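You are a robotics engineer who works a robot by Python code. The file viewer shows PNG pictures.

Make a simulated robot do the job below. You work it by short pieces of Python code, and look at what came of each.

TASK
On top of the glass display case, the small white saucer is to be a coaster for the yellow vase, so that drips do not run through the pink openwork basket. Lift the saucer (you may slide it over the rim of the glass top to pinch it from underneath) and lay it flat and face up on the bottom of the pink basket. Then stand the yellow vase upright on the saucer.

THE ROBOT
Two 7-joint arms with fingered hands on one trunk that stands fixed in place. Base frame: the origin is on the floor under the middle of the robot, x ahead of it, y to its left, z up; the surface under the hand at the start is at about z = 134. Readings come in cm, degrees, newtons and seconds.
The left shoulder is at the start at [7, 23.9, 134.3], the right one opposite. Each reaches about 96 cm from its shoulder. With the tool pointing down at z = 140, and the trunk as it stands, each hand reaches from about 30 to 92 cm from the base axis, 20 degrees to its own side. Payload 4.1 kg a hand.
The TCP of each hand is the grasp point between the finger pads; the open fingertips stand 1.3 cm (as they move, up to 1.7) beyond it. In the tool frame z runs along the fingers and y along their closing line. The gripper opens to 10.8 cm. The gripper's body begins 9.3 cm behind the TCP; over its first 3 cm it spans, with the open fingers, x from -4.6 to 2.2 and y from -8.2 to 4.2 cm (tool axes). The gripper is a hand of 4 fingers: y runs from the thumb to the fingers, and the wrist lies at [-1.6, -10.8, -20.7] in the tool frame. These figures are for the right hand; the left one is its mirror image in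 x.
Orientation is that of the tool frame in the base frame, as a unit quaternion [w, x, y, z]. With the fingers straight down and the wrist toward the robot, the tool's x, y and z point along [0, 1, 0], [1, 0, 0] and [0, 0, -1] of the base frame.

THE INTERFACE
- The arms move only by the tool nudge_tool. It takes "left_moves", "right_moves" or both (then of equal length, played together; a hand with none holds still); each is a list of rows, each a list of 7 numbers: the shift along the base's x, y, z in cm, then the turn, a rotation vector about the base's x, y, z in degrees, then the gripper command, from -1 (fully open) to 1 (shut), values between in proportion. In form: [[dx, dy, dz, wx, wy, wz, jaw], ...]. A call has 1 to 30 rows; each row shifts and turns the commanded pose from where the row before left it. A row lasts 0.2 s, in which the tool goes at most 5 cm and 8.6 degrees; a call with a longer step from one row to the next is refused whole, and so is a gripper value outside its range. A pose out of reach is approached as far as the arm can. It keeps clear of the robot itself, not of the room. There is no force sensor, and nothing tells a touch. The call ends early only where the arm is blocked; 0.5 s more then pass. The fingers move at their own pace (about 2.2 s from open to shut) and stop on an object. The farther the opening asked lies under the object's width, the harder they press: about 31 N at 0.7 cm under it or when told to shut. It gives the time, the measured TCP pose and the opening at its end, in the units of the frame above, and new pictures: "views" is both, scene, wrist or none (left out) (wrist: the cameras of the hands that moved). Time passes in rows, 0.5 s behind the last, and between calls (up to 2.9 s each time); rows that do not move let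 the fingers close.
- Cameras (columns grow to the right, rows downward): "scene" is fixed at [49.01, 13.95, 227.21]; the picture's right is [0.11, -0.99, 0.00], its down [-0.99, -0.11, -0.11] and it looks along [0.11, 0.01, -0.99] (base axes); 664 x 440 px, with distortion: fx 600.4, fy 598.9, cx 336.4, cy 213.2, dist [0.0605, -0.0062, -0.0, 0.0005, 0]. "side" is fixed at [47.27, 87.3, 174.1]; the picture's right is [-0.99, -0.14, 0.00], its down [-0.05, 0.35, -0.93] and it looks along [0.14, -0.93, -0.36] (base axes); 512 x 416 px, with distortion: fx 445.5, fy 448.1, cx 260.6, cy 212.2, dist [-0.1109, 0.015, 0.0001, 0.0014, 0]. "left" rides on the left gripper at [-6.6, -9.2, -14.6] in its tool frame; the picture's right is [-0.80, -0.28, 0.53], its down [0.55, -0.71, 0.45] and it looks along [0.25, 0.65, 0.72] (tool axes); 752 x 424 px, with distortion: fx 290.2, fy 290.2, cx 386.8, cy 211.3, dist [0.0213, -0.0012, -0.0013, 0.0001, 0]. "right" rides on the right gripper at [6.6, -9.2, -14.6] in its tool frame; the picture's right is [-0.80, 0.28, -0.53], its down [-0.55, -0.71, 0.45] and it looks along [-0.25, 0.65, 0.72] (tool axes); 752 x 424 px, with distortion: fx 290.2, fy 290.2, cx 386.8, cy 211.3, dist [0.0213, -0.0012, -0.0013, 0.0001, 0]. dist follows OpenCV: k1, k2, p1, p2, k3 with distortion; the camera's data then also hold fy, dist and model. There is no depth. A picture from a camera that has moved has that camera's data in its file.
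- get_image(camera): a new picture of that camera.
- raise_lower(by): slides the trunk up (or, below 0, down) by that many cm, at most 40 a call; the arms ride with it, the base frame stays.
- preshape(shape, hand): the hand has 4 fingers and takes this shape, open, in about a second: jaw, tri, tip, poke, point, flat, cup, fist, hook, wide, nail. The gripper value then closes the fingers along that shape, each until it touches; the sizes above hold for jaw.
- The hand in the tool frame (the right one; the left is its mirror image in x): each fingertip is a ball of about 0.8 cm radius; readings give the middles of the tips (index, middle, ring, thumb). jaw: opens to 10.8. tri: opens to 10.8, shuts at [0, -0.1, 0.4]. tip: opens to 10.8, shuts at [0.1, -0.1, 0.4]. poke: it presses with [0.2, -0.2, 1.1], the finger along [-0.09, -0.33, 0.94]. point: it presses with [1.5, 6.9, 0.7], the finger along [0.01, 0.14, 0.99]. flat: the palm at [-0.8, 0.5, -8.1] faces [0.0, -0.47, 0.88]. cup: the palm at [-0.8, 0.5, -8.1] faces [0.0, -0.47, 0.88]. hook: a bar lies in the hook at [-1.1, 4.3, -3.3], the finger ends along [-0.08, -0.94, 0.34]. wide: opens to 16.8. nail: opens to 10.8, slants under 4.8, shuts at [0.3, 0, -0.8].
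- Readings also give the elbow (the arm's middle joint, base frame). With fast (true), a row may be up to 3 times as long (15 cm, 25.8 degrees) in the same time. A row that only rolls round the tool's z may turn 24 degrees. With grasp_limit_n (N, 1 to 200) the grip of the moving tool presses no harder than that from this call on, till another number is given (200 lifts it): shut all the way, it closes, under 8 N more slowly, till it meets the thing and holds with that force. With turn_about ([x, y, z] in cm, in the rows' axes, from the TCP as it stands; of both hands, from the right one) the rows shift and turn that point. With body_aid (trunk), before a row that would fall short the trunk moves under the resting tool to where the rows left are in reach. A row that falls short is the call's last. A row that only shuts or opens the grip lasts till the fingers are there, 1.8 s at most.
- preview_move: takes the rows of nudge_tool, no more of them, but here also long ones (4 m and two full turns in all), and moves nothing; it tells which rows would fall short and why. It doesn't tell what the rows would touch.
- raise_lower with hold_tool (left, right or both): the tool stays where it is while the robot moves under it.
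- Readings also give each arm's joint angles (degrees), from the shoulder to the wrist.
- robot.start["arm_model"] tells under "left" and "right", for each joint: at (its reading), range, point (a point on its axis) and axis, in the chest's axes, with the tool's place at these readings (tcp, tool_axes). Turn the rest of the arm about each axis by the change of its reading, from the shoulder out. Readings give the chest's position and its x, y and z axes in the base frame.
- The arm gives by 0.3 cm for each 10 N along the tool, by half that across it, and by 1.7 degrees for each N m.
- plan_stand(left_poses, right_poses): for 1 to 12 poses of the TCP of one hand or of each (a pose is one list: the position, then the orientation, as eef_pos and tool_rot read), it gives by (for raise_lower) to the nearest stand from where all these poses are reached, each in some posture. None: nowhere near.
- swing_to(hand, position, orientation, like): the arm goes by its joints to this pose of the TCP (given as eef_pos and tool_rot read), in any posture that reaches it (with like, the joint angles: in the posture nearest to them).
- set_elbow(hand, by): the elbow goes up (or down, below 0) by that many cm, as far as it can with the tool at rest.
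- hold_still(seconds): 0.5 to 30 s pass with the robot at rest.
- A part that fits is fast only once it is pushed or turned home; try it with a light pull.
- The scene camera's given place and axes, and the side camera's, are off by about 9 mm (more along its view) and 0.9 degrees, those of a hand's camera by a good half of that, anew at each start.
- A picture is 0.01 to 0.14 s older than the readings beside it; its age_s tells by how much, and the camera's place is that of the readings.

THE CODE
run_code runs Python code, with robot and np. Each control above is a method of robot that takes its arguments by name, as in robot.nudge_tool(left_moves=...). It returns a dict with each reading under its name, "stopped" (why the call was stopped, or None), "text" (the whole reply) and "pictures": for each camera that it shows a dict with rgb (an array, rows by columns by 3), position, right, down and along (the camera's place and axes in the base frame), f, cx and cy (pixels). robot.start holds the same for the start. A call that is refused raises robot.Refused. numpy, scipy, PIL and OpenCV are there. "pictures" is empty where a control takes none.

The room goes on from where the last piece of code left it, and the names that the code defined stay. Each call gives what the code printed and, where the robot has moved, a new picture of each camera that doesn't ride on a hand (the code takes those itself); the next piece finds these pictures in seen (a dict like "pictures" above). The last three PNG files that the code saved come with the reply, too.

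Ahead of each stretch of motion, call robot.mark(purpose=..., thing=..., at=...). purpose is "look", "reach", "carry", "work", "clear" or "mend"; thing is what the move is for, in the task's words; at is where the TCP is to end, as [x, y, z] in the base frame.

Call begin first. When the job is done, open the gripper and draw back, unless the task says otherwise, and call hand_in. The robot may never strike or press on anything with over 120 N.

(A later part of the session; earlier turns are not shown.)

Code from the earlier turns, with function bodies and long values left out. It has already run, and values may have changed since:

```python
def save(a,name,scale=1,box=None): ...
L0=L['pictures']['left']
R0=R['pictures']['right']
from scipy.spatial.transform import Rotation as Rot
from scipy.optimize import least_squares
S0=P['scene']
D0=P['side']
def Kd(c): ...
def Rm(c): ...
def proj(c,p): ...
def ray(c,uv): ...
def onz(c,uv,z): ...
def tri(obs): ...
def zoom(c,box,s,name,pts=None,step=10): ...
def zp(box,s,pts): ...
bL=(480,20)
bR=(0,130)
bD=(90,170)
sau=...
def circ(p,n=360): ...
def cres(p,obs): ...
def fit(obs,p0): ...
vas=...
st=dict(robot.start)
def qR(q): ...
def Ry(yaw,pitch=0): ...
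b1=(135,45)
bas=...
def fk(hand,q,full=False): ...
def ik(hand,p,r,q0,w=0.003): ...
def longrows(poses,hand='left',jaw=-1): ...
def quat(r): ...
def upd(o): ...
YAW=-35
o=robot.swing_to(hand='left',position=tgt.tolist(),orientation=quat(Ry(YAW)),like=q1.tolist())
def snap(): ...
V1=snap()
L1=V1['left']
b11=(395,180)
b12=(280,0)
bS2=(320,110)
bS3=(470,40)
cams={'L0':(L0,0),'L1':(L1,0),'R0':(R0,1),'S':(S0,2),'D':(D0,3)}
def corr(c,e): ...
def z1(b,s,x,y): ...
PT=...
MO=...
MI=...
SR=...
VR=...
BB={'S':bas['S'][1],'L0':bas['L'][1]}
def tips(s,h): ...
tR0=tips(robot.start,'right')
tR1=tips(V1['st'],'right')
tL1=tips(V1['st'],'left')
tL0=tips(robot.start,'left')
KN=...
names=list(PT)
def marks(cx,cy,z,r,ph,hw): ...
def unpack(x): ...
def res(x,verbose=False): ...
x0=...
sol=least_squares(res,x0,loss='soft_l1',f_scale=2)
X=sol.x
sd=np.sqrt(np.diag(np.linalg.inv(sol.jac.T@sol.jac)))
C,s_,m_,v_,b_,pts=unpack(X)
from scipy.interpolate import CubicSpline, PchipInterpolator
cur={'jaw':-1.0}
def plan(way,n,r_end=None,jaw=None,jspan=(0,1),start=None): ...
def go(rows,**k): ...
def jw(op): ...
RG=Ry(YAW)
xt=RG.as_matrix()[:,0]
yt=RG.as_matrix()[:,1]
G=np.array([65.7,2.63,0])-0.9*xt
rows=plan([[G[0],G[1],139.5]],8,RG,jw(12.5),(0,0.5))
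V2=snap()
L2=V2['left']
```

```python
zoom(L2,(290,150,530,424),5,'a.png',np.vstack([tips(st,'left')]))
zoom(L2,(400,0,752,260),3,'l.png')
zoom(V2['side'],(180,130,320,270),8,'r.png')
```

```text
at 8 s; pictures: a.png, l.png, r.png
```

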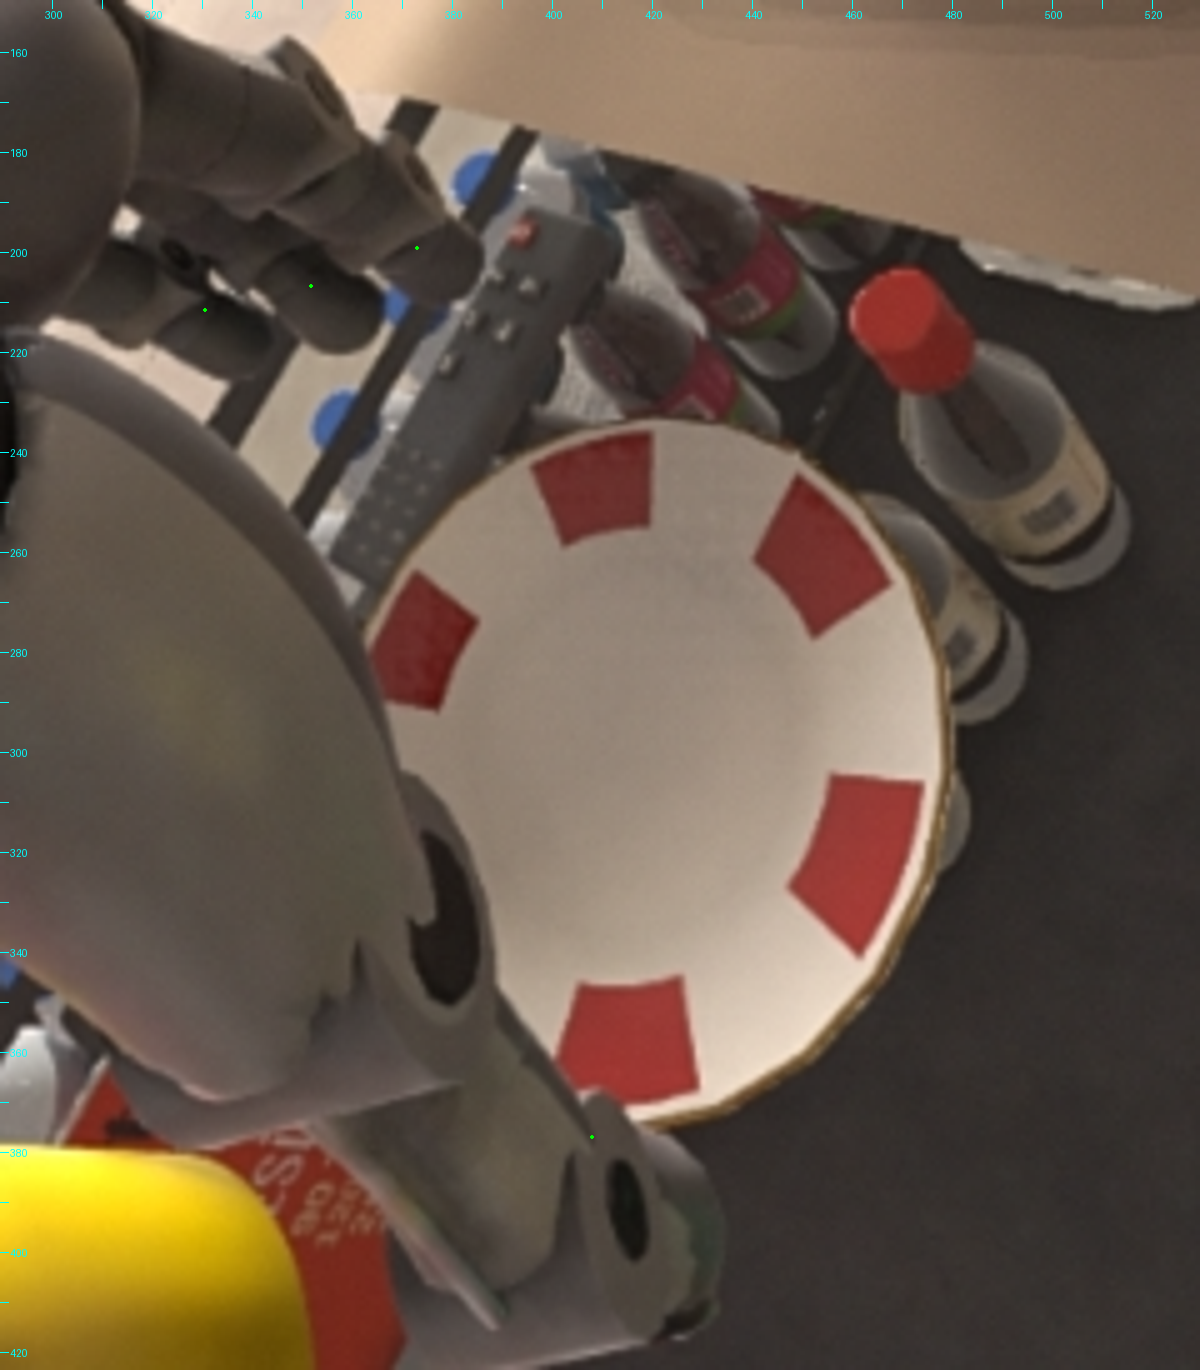

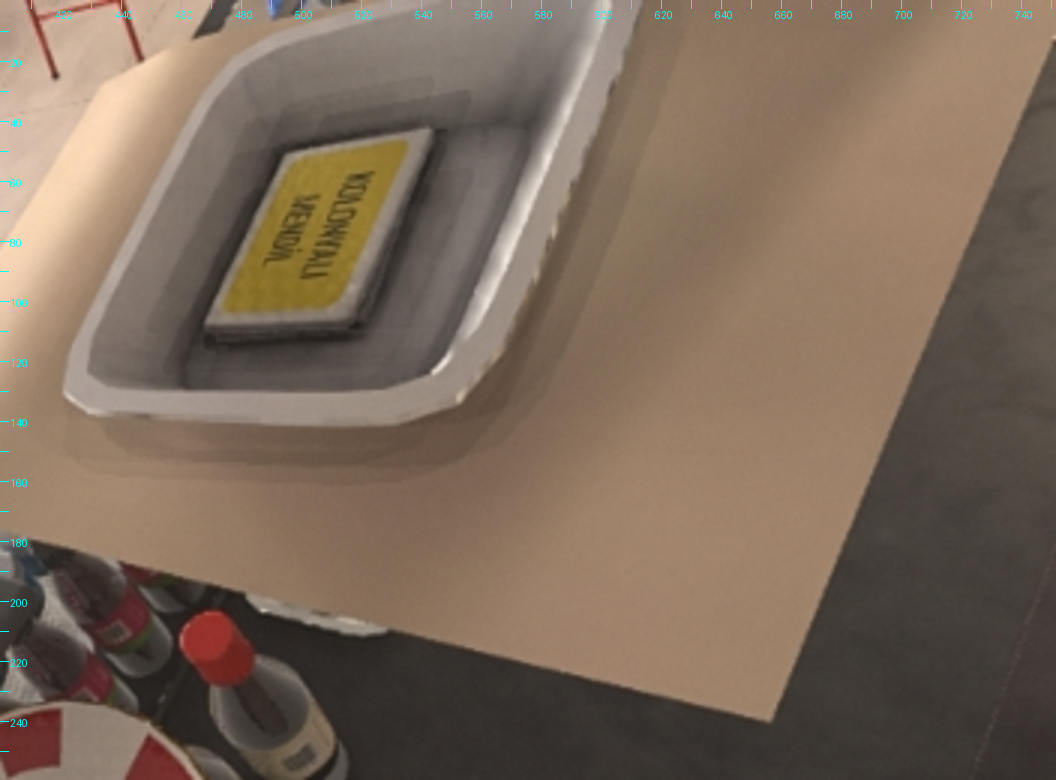

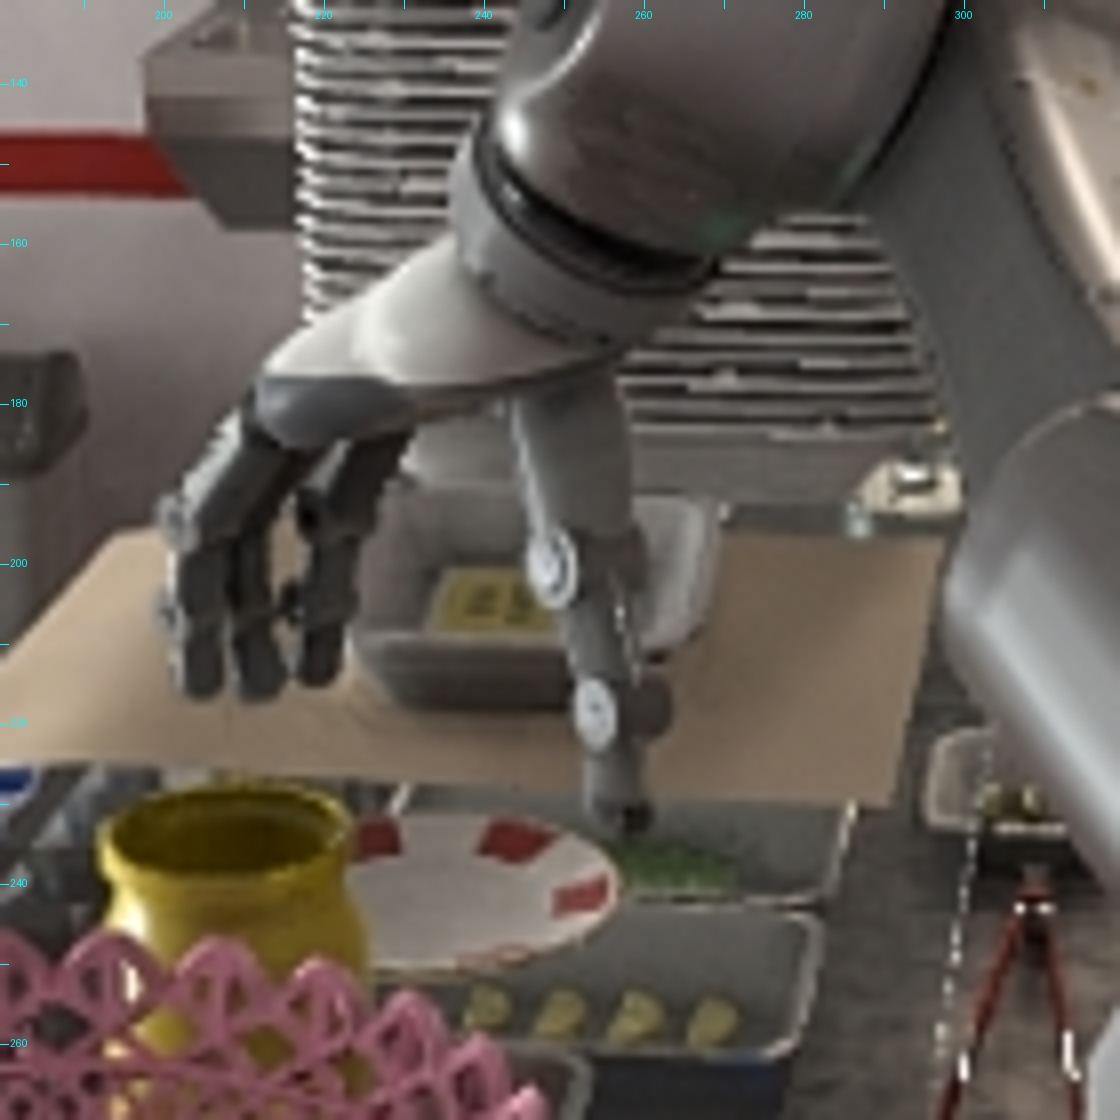

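```python
b21=(290,150);b22=(400,0);bD2=(180,130)
cams['L2']=(L2,0)
PT['paperNL']['L2']=z1(b22,3,773,723);PT['paperFR']['L2']=z1(b22,3,101,85);PT['redbtn']['L2']=z1(b21,5,522,230)
PT['cap3']={'L1':z1(b11,5,468,233),'L2':z1(b21,5,895,308)}
PT['chair1']={'L1':z1(b12,3,429,104),'L2':z1(b22,3,55,75)}
PT['pack1']={'L1':z1(b12,3,823,365),'L2':z1(b22,3,433,127)}
PT['pack2']={'L1':z1(b12,3,666,491),'L2':z1(b22,3,205,323)}
PT.pop('chair1')
MO['L2']=zp(b21,5,[(530,465),(654,430),(799,473),(892,583),(925,782),(862,959),(699,1089),(416,570)])
MI['L2']=zp(b21,5,[(564,547),(651,525),(753,558),(814,639),(831,772),(786,887),(683,974),(578,982),(439,712),(480,620)])
SR['L2']=zp(b21,5,[(400,565),(520,450),(670,416),(810,455),(910,580),(955,760),(915,930),(820,1060),(700,1122)])
tL2=tips(V2['st'],'left')
KN+=[('L2',tL2[0],z1(b21,5,440,264)),('L2',tL2[1],z1(b21,5,339,311)),('L2',tL2[2],z1(b21,5,232,339)),
('D',tL2[0],z1(bD2,8,320,662)),('D',tL2[1],z1(bD2,8,258,674)),('D',tL2[2],z1(bD2,8,200,674))]
names=list(PT)
def solve(al=0.6):
    global X,C,s_,m_,v_,b_,pts
    x0=np.r_[X[:42],np.concatenate([tri([(cams[k][0],uv) for k,uv in PT[n].items()])[0] for n in names])]
    def rs(x):
        r=res(x);r[[2,8]]*=0.3/al;r[[14,20]]*=0.8/(2*al);return r
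    sol=least_squares(rs,x0,loss='soft_l1',f_scale=2);X=sol.x
    sd=np.sqrt(np.diag(np.linalg.inv(sol.jac.T@sol.jac)))
    C,s_,m_,v_,b_,pts=unpack(X)
    print(X[:24].reshape(4,6));print('saucer',s_,sd[24:28],m_);print('vase',v_,sd[34:38]);print('basket',b_,sd[38:42])
    for n,p,e in zip(names,pts,sd[42:].reshape(-1,3)):
        if 'paper' in n or n=='corner':print(n,p,e)
solve();res(X,True);
```

```text
[[-0.15 -0.48 -0.29  0.33  0.57 -0.08]
 [-0.05 -0.16  1.28 -0.18  0.29 -0.26]
 [-0.12  0.22  1.94  0.21  0.45  0.35]
 [-0.08 -0.28  1.    0.06  0.16 -0.42]]
saucer [ 65.86   2.69 135.21   5.2 ] [0.11 0.05 0.13 0.02] [135.26   4.86 134.83   3.43   5.88  13.59]
vase [ 67.87  14.35 141.74   2.94] [0.12 0.07 0.12 0.02]
basket [ 67.1   33.19 135.2    7.25] [0.21 0.12 0.36 0.07]
paperFL [ 84.17  -6.96 133.12] [0.2  0.13 0.23]
paperNL [ 54.41  -7.01 134.  ] [0.09 0.13 0.3 ]
paperNR [ 54.51 -30.58 133.97] [0.11 0.54 0.52]
paperFR [ 84.59 -30.49 132.91] [0.23 0.24 0.24]
corner [ 51.61  43.13 134.18] [0.16 0.15 0.29]
prior 1.28 [-0.5 -1.6 -1.   1.1  1.9 -0.3 -0.2 -0.5  4.3 -0.6  1.  -0.9 -0.2  0.4  2.4  0.4  0.9  0.7 -0.2 -0.6  1.3  0.1  0.3 -0.8]
paperFL 0.8 [ 0.4  1.2 -0.6  0.4  0.2 -0.4 -1.3  0.7 -1.4 -0.4]
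paperNL 0.33 [-0.1 -0.   0.1  0.3 -0.8  0.1  0.4 -0.2]
paperNR 0.01 [ 0.  0. -0. -0.]
paperFR 0.37 [-0.4 -0.6  0.3  0.1  0.3 -0.3]
sign 0.49 [ 0.1 -0.5 -0.3 -0.4  0.9  0.4]
cap1 0.25 [ 0.1  0.  -0.   0.4 -0.4 -0.2]
cap2 0.3 [-0.3  0.3  0.4 -0.2]
corner 0.46 [-0.6 -0.2  0.2  0.7]
post 0.26 [ 0.3  0.1 -0.4  0.1]
redbtn 0.24 [-0.2 -0.2  0.1 -0.4  0.2  0.3]
cap3 0.38 [ 0.3 -0.5 -0.3  0.4]
pack1 0.69 [-1.2  0.2  0.7 -0.1]
pack2 0.29 [-0.4  0.3  0.3 -0.2]
moS 0.21 
moL1 0.2 
moR0 0.22 
moL0 0.36 
moL2 0.24 
miS 0.18 
miL1 0.22 
miR0 0.28 
miL0 0.23 
miL2 0.29 
sr 0.54 
vr 0.46 
bb 0.44 [ 0.8 -0.3 -0.5 -0.1  0.4  0.4  0.1 -0.8 -0.3 -0.1 -0.1  0.9 -0.2 -0.6 -0.3  0.5  0.2  0.2 -0.4 -0. ]
kn 0.43
at 8 s; pictures: none, as the robot has not moved
```

```python
G=np.array([65.85,2.69,0])-0.7*xt-0.1*yt
rows=plan([[G[0],G[1],135.1]],6,RG,jw(13.5),(0,0.15))
go(rows)
V3=snap();L3=V3['left']
print(tips(st,'left'))
zoom(corr(L3,X[:6]),(270,130,530,424),4,'a.png',np.vstack([tips(st,'left'),circ(s_,36)]))
zoom(corr(V3['side'],X[18:24]),(180,150,320,290),8,'r.png',tips(st,'left'))
```

```text
stopped None t 9.5 pos [65.24, 2.27, 135.03] rot [0.0, 0.887, 0.462, 0.001] open 13.49
 tips [[-0.83, 7.48, -0.44], [1.0, 7.67, -0.44], [2.74, 7.67, -0.83], [0.85, -7.47, -0.49]] q [100.4, 52.4, -69.8, 107.9, 84.1, -68.4, 47.5] elbow [41.46, 40.1, 149.35] chest [0.54, 0.03, 134.14]
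[[ 70.89  -2.7  135.48]
 [ 72.1   -1.31 135.48]
 [ 73.09   0.12 135.87]
 [ 59.61   7.25 135.51]]
at 10 s; pictures: scene, side, a.png, r.png
```

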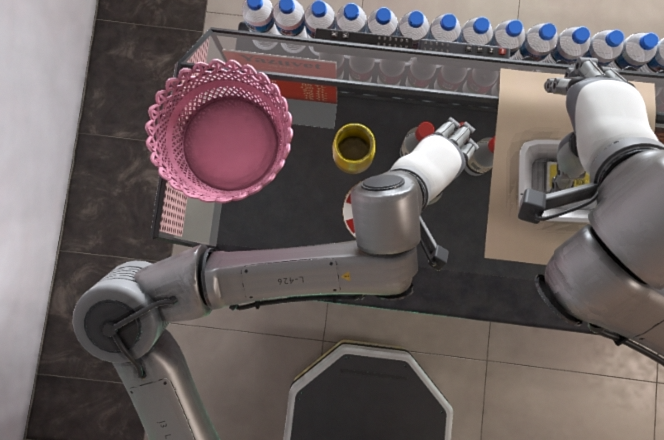

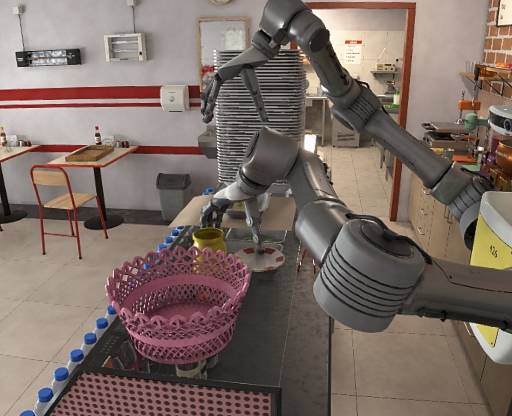

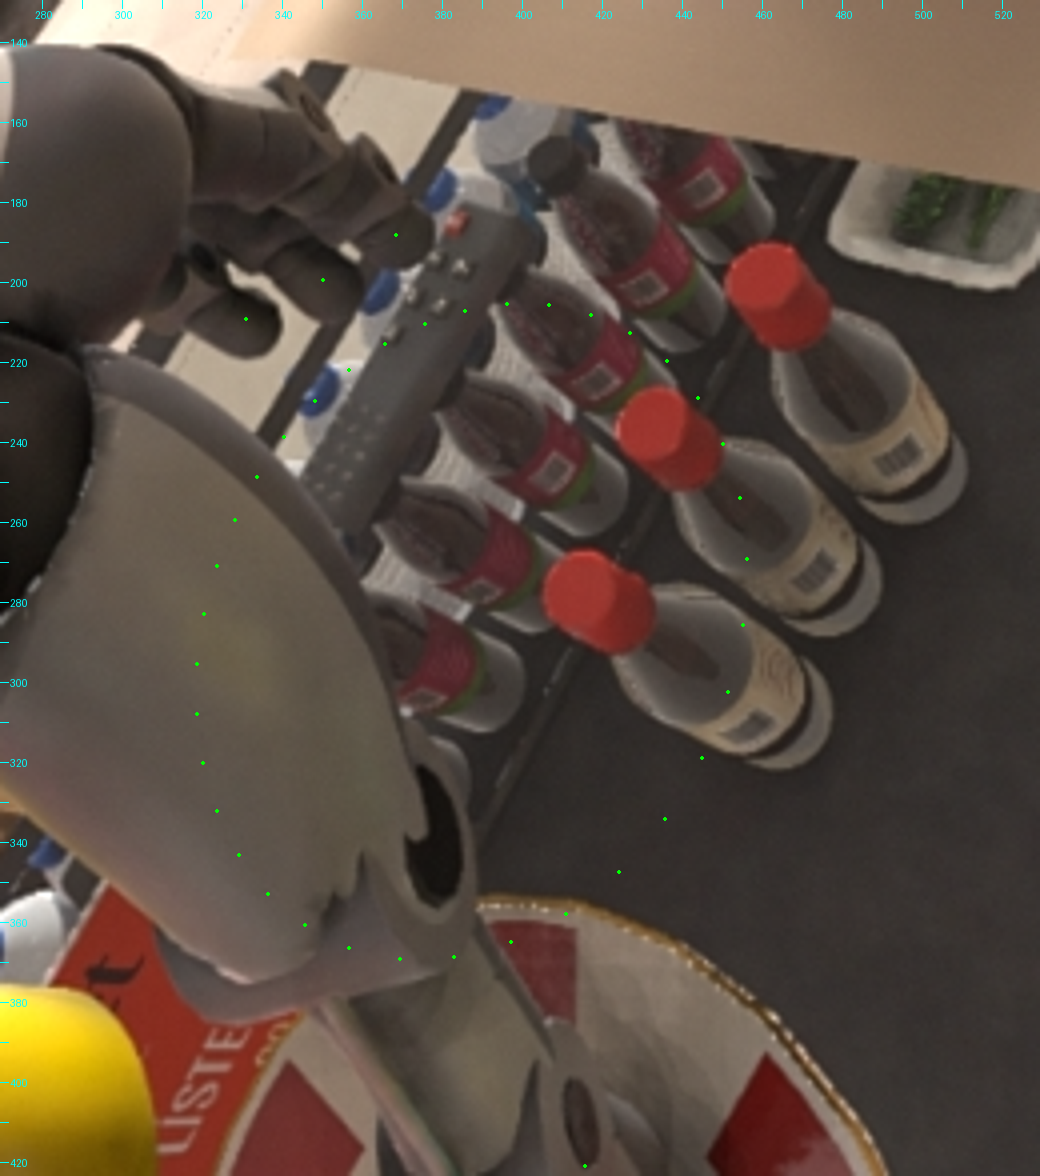

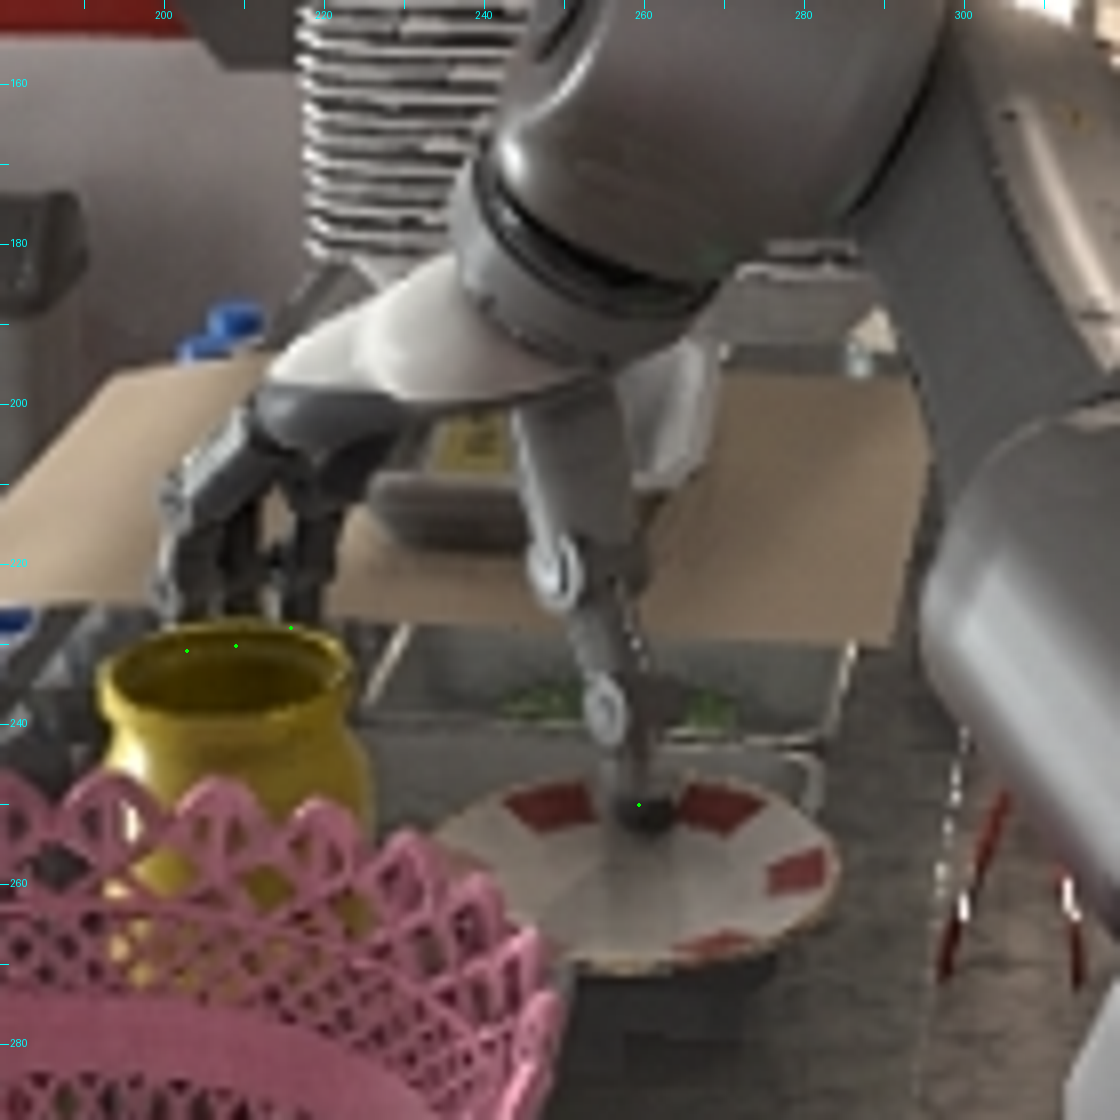

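```python
V4=snap()
zoom(V4['left'],(280,300,540,424),5,'a.png')
zoom(V4['scene'],(310,100,500,280),6,'l.png')
zoom(V4['side'],(215,220,305,290),12,'r.png')
save(V4['right']['rgb'],'r2.png',1.6)
print(o['text'] if 0 else '')
```

```text
at 10 s; pictures: l.png, r.png, r2.png
```

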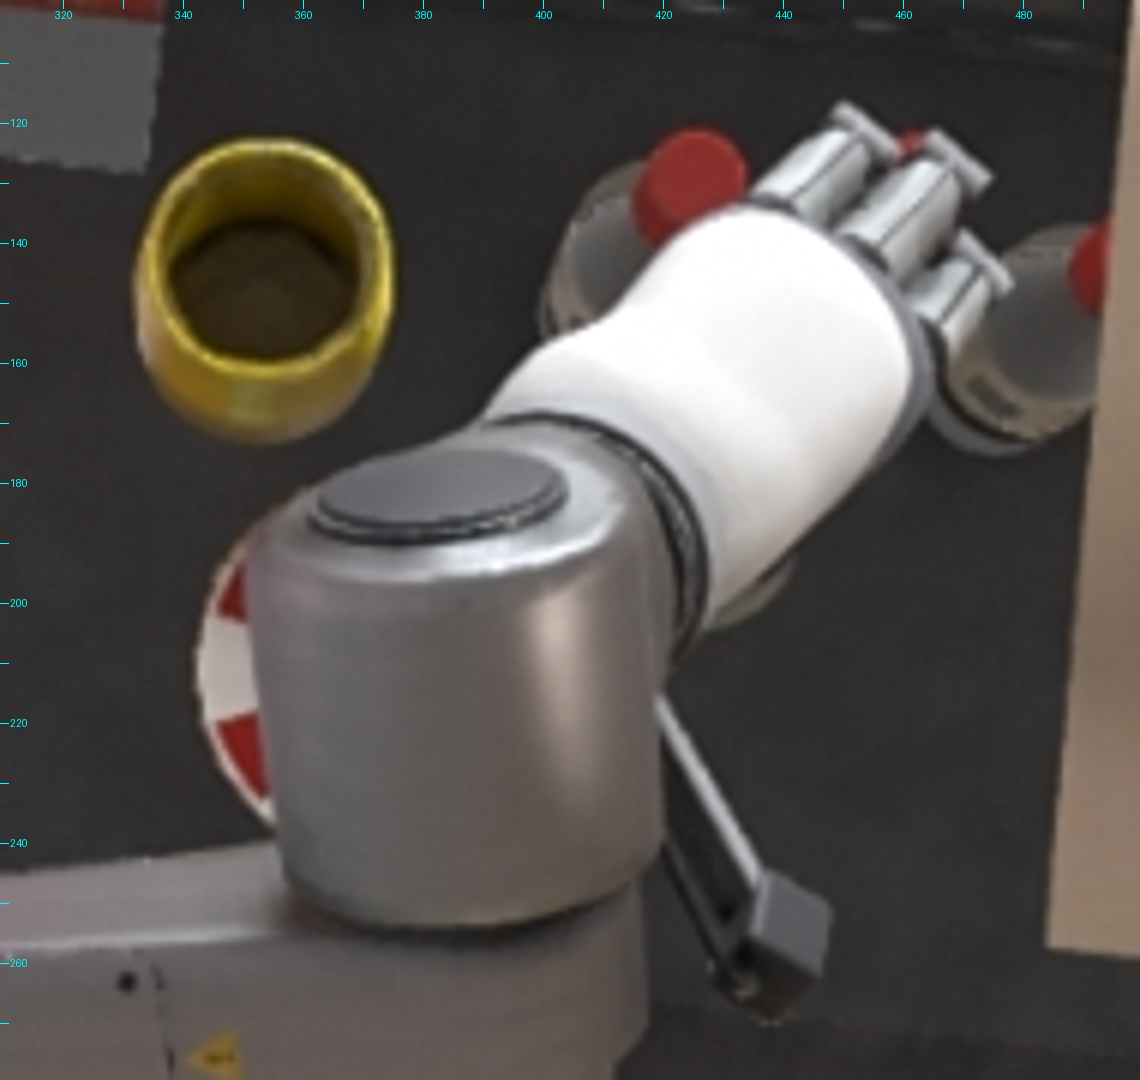

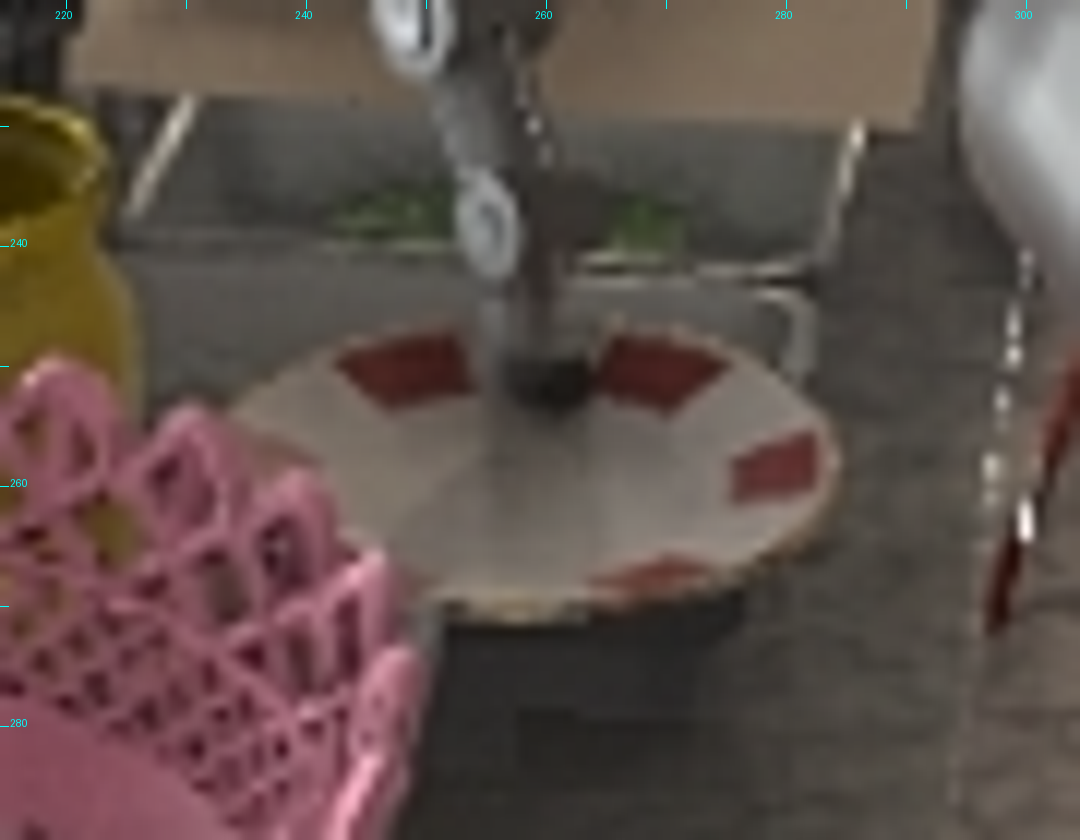

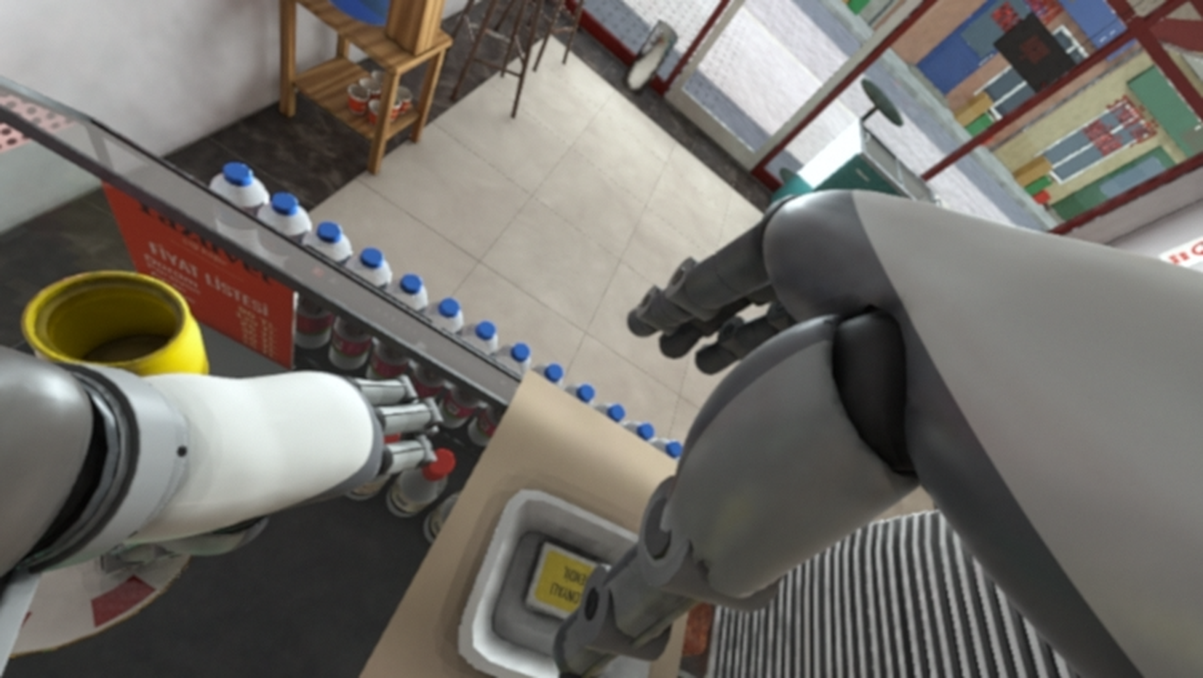

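View /workdir/runs/start0/a.png

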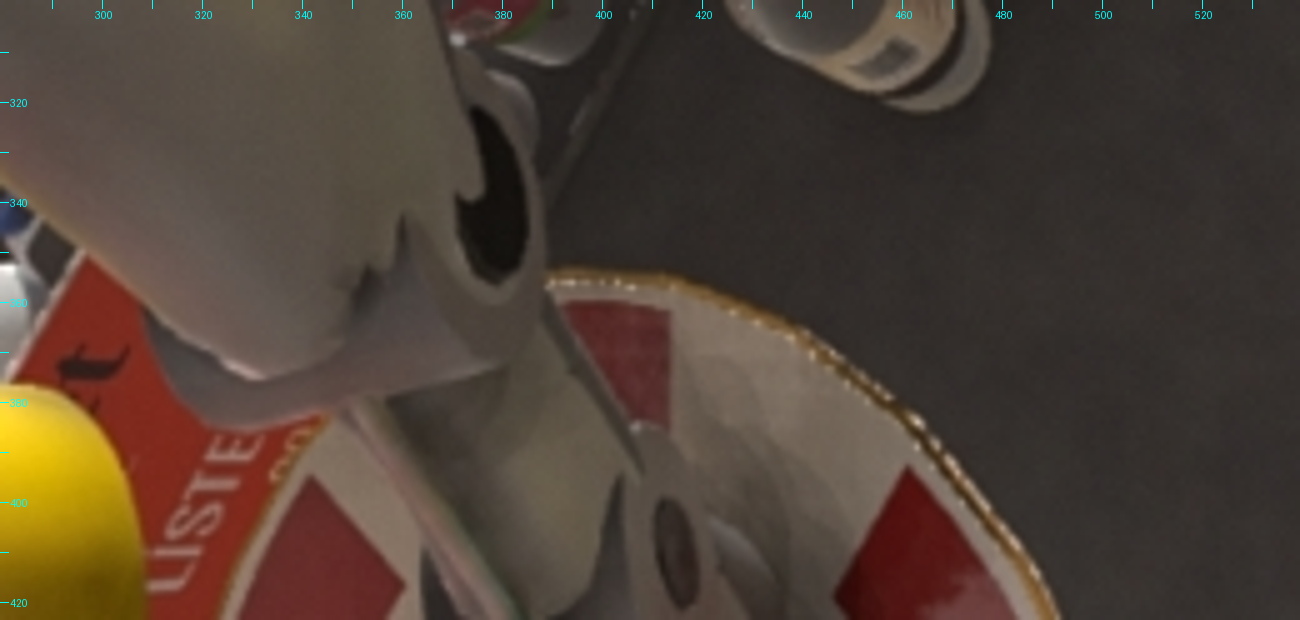

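```python
def cc(V,k): return corr(V[k],X[{'left':slice(0,6),'right':slice(6,12),'scene':slice(12,18),'side':slice(18,24)}[k]])
ob=[(cc(V4,'left'),zp((280,300),5,[(560,268),(660,274),(790,324),(905,405),(1000,522),(1060,615),(215,615),(255,505),(315,420)])),
(cc(V4,'scene'),zp((310,100),6,[(194,665),(205,595),(245,533),(300,490),(207,735),(240,795),(272,830)])),
(cc(V4,'side'),zp((215,220),12,[(842,465),(790,380),(680,325),(400,325),(270,385),(770,565),(650,610),(520,625)])),
(cc(V4,'right'),zp((0,0),1.6,[(188,562),(160,595),(110,628),(60,648),(15,655)]))]
print(fit(ob,[59,9.5,135.2,5.2]))
for o_ in ob:
    r=least_squares(lambda p:cres(np.r_[p,135.21,5.2],[o_]),[59,9.5]);print(r.x,np.sqrt(np.mean(r.fun**2)).round(2))
print('glass edge',onz(C['L0'],zp(bL,5,[(340,1195),(765,975),(1355,660)]),134.0),onz(C['D'],zp(bD,5,[(948,1075),(1015,640),(1058,330)]),134.0))
```

```text
(array([ 59.35,   9.87, 135.11,   5.21]), 0.58)
[59.29  9.84] 0.52
[59.39  9.89] 0.2
[59.41 10.05] 0.63
[59.4   9.79] 0.54
glass edge [[ 51.83  24.54 134.  ]
 [ 51.73  13.12 134.  ]
 [ 51.87  -0.01 134.  ]] [[ 51.88  42.39 134.  ]
 [ 51.86  21.5  134.  ]
 [ 51.99  -4.38 134.  ]]
at 10 s; pictures: none, as the robot has not moved
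```

```python
SC=np.array([59.33,9.86,0]);G=SC-0.8*xt-0.05*yt
robot.mark(purpose='mend',thing='small white saucer',at=[G[0],G[1],135.1])
p=np.array(st['left_eef_pos'])
rows=plan([p+[0,0,1.8],p+[-1.2,1.4,3.2],[G[0]+1,G[1]-1.1,138.3],[G[0],G[1],137.4]],10,RG)
print(np.round(p+np.cumsum(np.array(rows)[:,:3],0),1))
go(rows)
V5=snap()
print(tips(st,'left'))
zoom(cc(V5,'left'),(270,130,530,424),4,'a.png',np.vstack([tips(st,'left'),circ([59.33,9.86,135.21,5.2],36)]))
zoom(cc(V5,'side'),(190,160,330,300),8,'r.png',tips(st,'left'))
```

```text
[[ 65.2   2.3 135.6]
 [ 65.2   2.3 136.6]
 [ 64.9   2.7 137.6]
 [ 63.9   3.8 138.2]
 [ 62.8   5.  138.3]
 [ 61.6   6.2 138.3]
 [ 60.5   7.4 138.3]
 [ 59.7   8.3 138.3]
 [ 59.1   8.9 137.7]
 [ 58.8   9.2 137.4]]
stopped None t 12.4 pos [58.89, 9.08, 137.48] rot [0.001, 0.887, 0.462, 0.001] open 13.49
 tips [[-0.83, 7.48, -0.44], [1.0, 7.67, -0.44], [2.74, 7.67, -0.83], [0.85, -7.47, -0.49]] q [99.9, 65.6, -65.5, 121.3, 89.6, -70.0, 48.4] elbow [35.92, 46.67, 150.35] chest [0.6, 0.0, 134.44]
[[ 64.54   4.11 137.94]
 [ 65.75   5.5  137.94]
 [ 66.74   6.93 138.33]
 [ 53.25  14.06 137.95]]
at 12 s; pictures: scene, side, a.png, r.png
```

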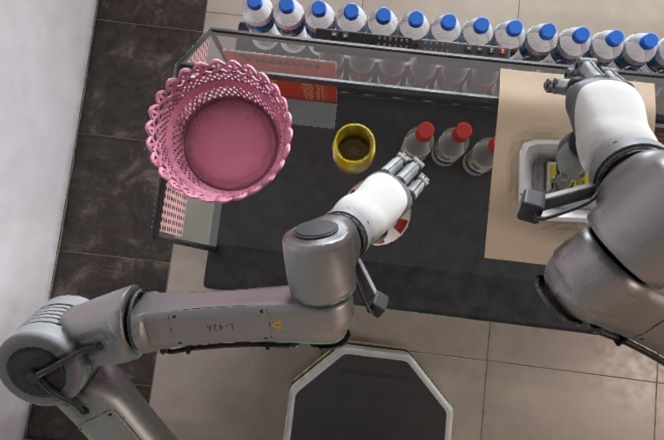

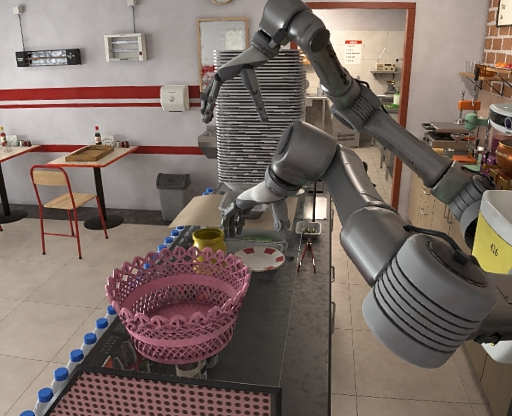

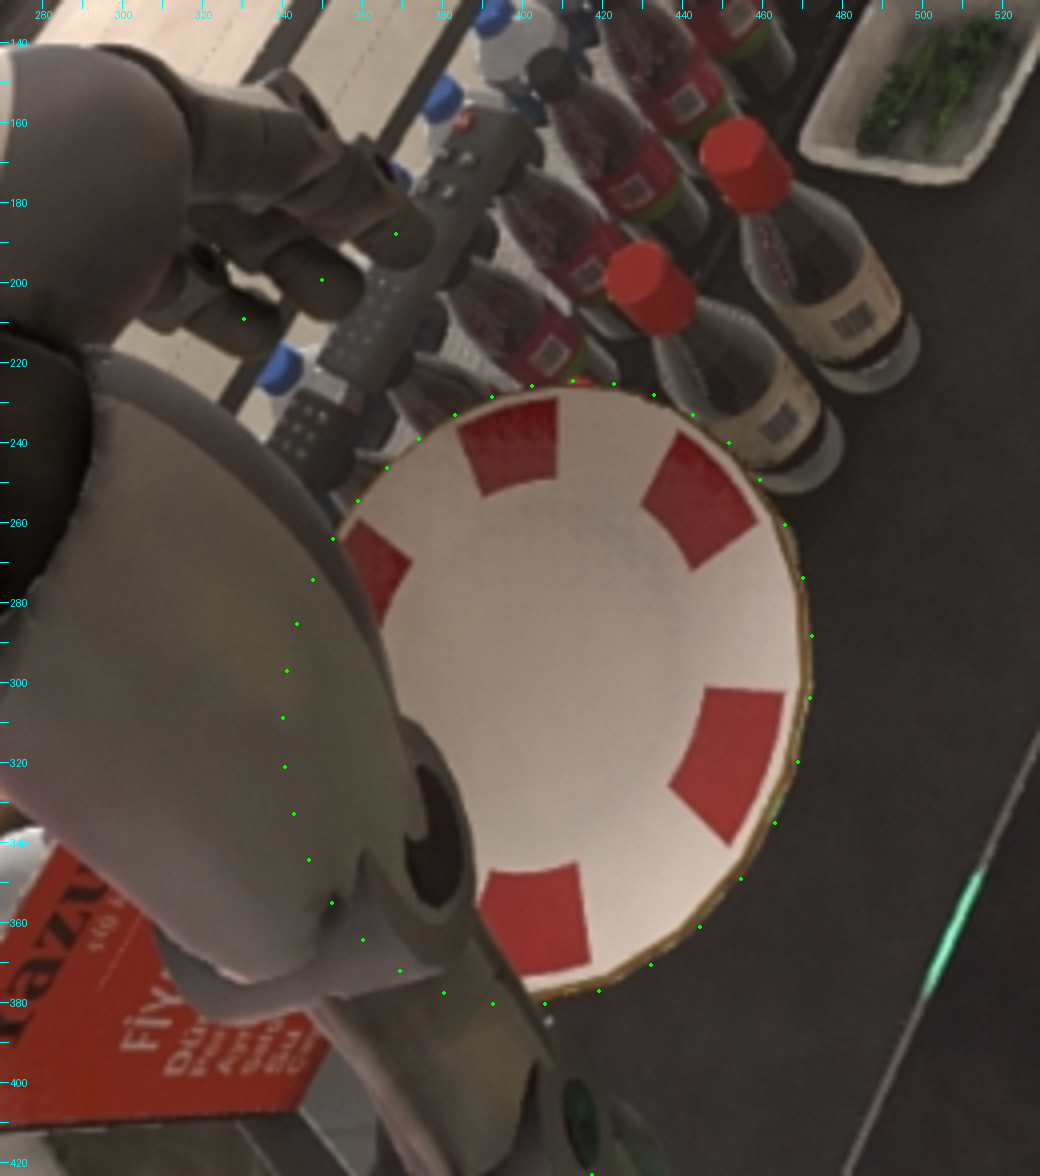

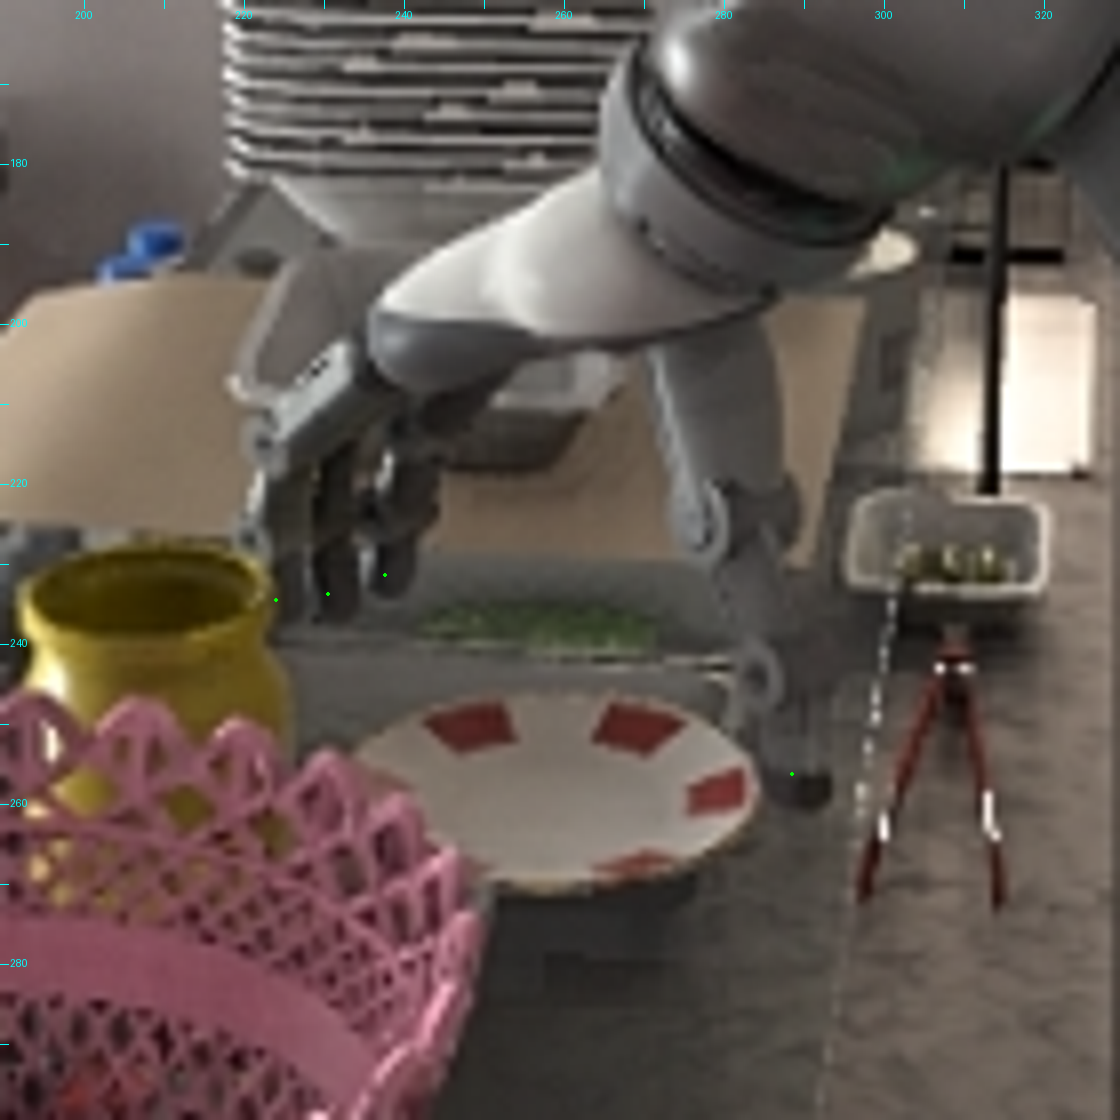

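```python
robot.mark(purpose='reach',thing='small white saucer',at=[G[0],G[1],135.1])
go(plan([[G[0],G[1],135.08]],4,RG))
V6=snap()
print(tips(st,'left'))
zoom(cc(V6,'left'),(270,130,530,424),4,'a.png',np.vstack([tips(st,'left'),circ([59.33,9.86,135.21,5.2],36)]))
```

```text
stopped None t 13.7 pos [58.82, 9.31, 135.05] rot [0.0, 0.887, 0.462, -0.002] open 13.49
 tips [[-0.83, 7.48, -0.44], [1.0, 7.67, -0.44], [2.74, 7.67, -0.83], [0.85, -7.47, -0.49]] q [97.2, 66.0, -66.3, 123.3, 87.0, -68.5, 49.5] elbow [36.1, 47.47, 149.2] chest [0.6, 0.0, 134.44]
[[ 64.47   4.34 135.48]
 [ 65.68   5.73 135.47]
 [ 66.68   7.16 135.86]
 [ 53.19  14.29 135.55]]
at 14 s; pictures: scene, side, a.png
```

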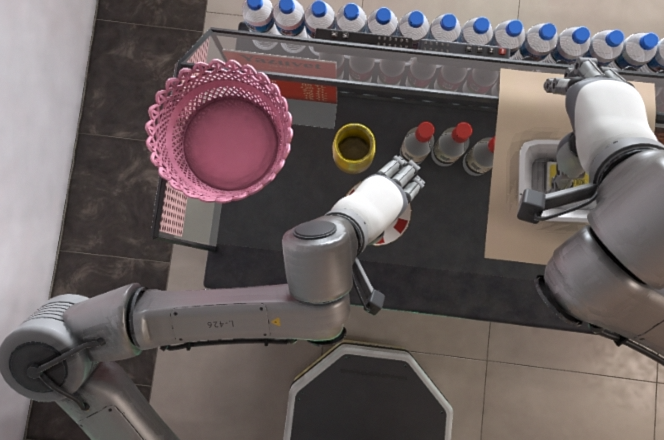

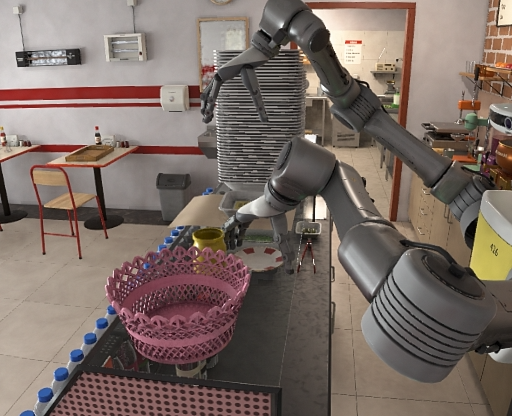

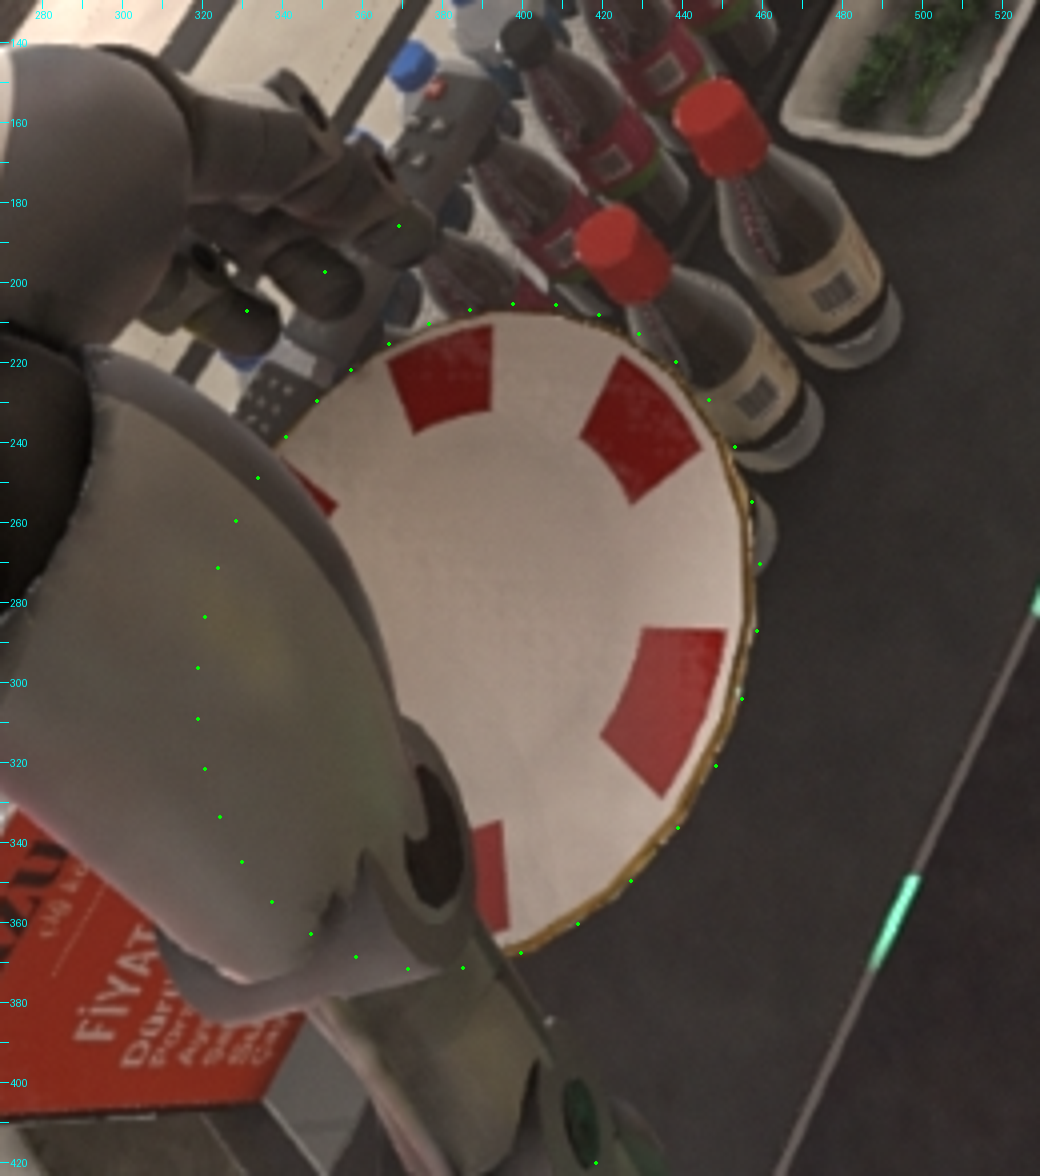

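```python
o=go([[0,0,0,0,0,0,1.0]],grasp_limit_n=7)
V7=snap()
print(tips(st,'left'))
zoom(cc(V7,'left'),(270,130,530,424),4,'a.png',np.vstack([tips(st,'left'),circ([59.33,9.86,135.21,5.2],36)]))
zoom(cc(V7,'side'),(190,160,330,300),8,'r.png',tips(st,'left'))
```

```text
stopped None t 15.8 pos [58.96, 9.19, 135.24] rot [0.002, 0.887, 0.462, -0.001] open 10.04
 tips [[-0.91, 5.79, 0.48], [0.97, 5.52, 0.38], [2.73, 4.9, 0.05], [0.65, -6.01, 0.18]] q [97.3, 66.0, -66.2, 123.2, 86.7, -68.4, 49.5] elbow [36.05, 47.75, 149.62] chest [0.58, -0.02, 134.44]
[[ 63.18   5.12 134.78]
 [ 64.04   6.82 134.87]
 [ 64.54   8.62 135.19]
 [ 54.41  13.17 135.04]]
at 16 s; pictures: scene, side, a.png, r.png
```

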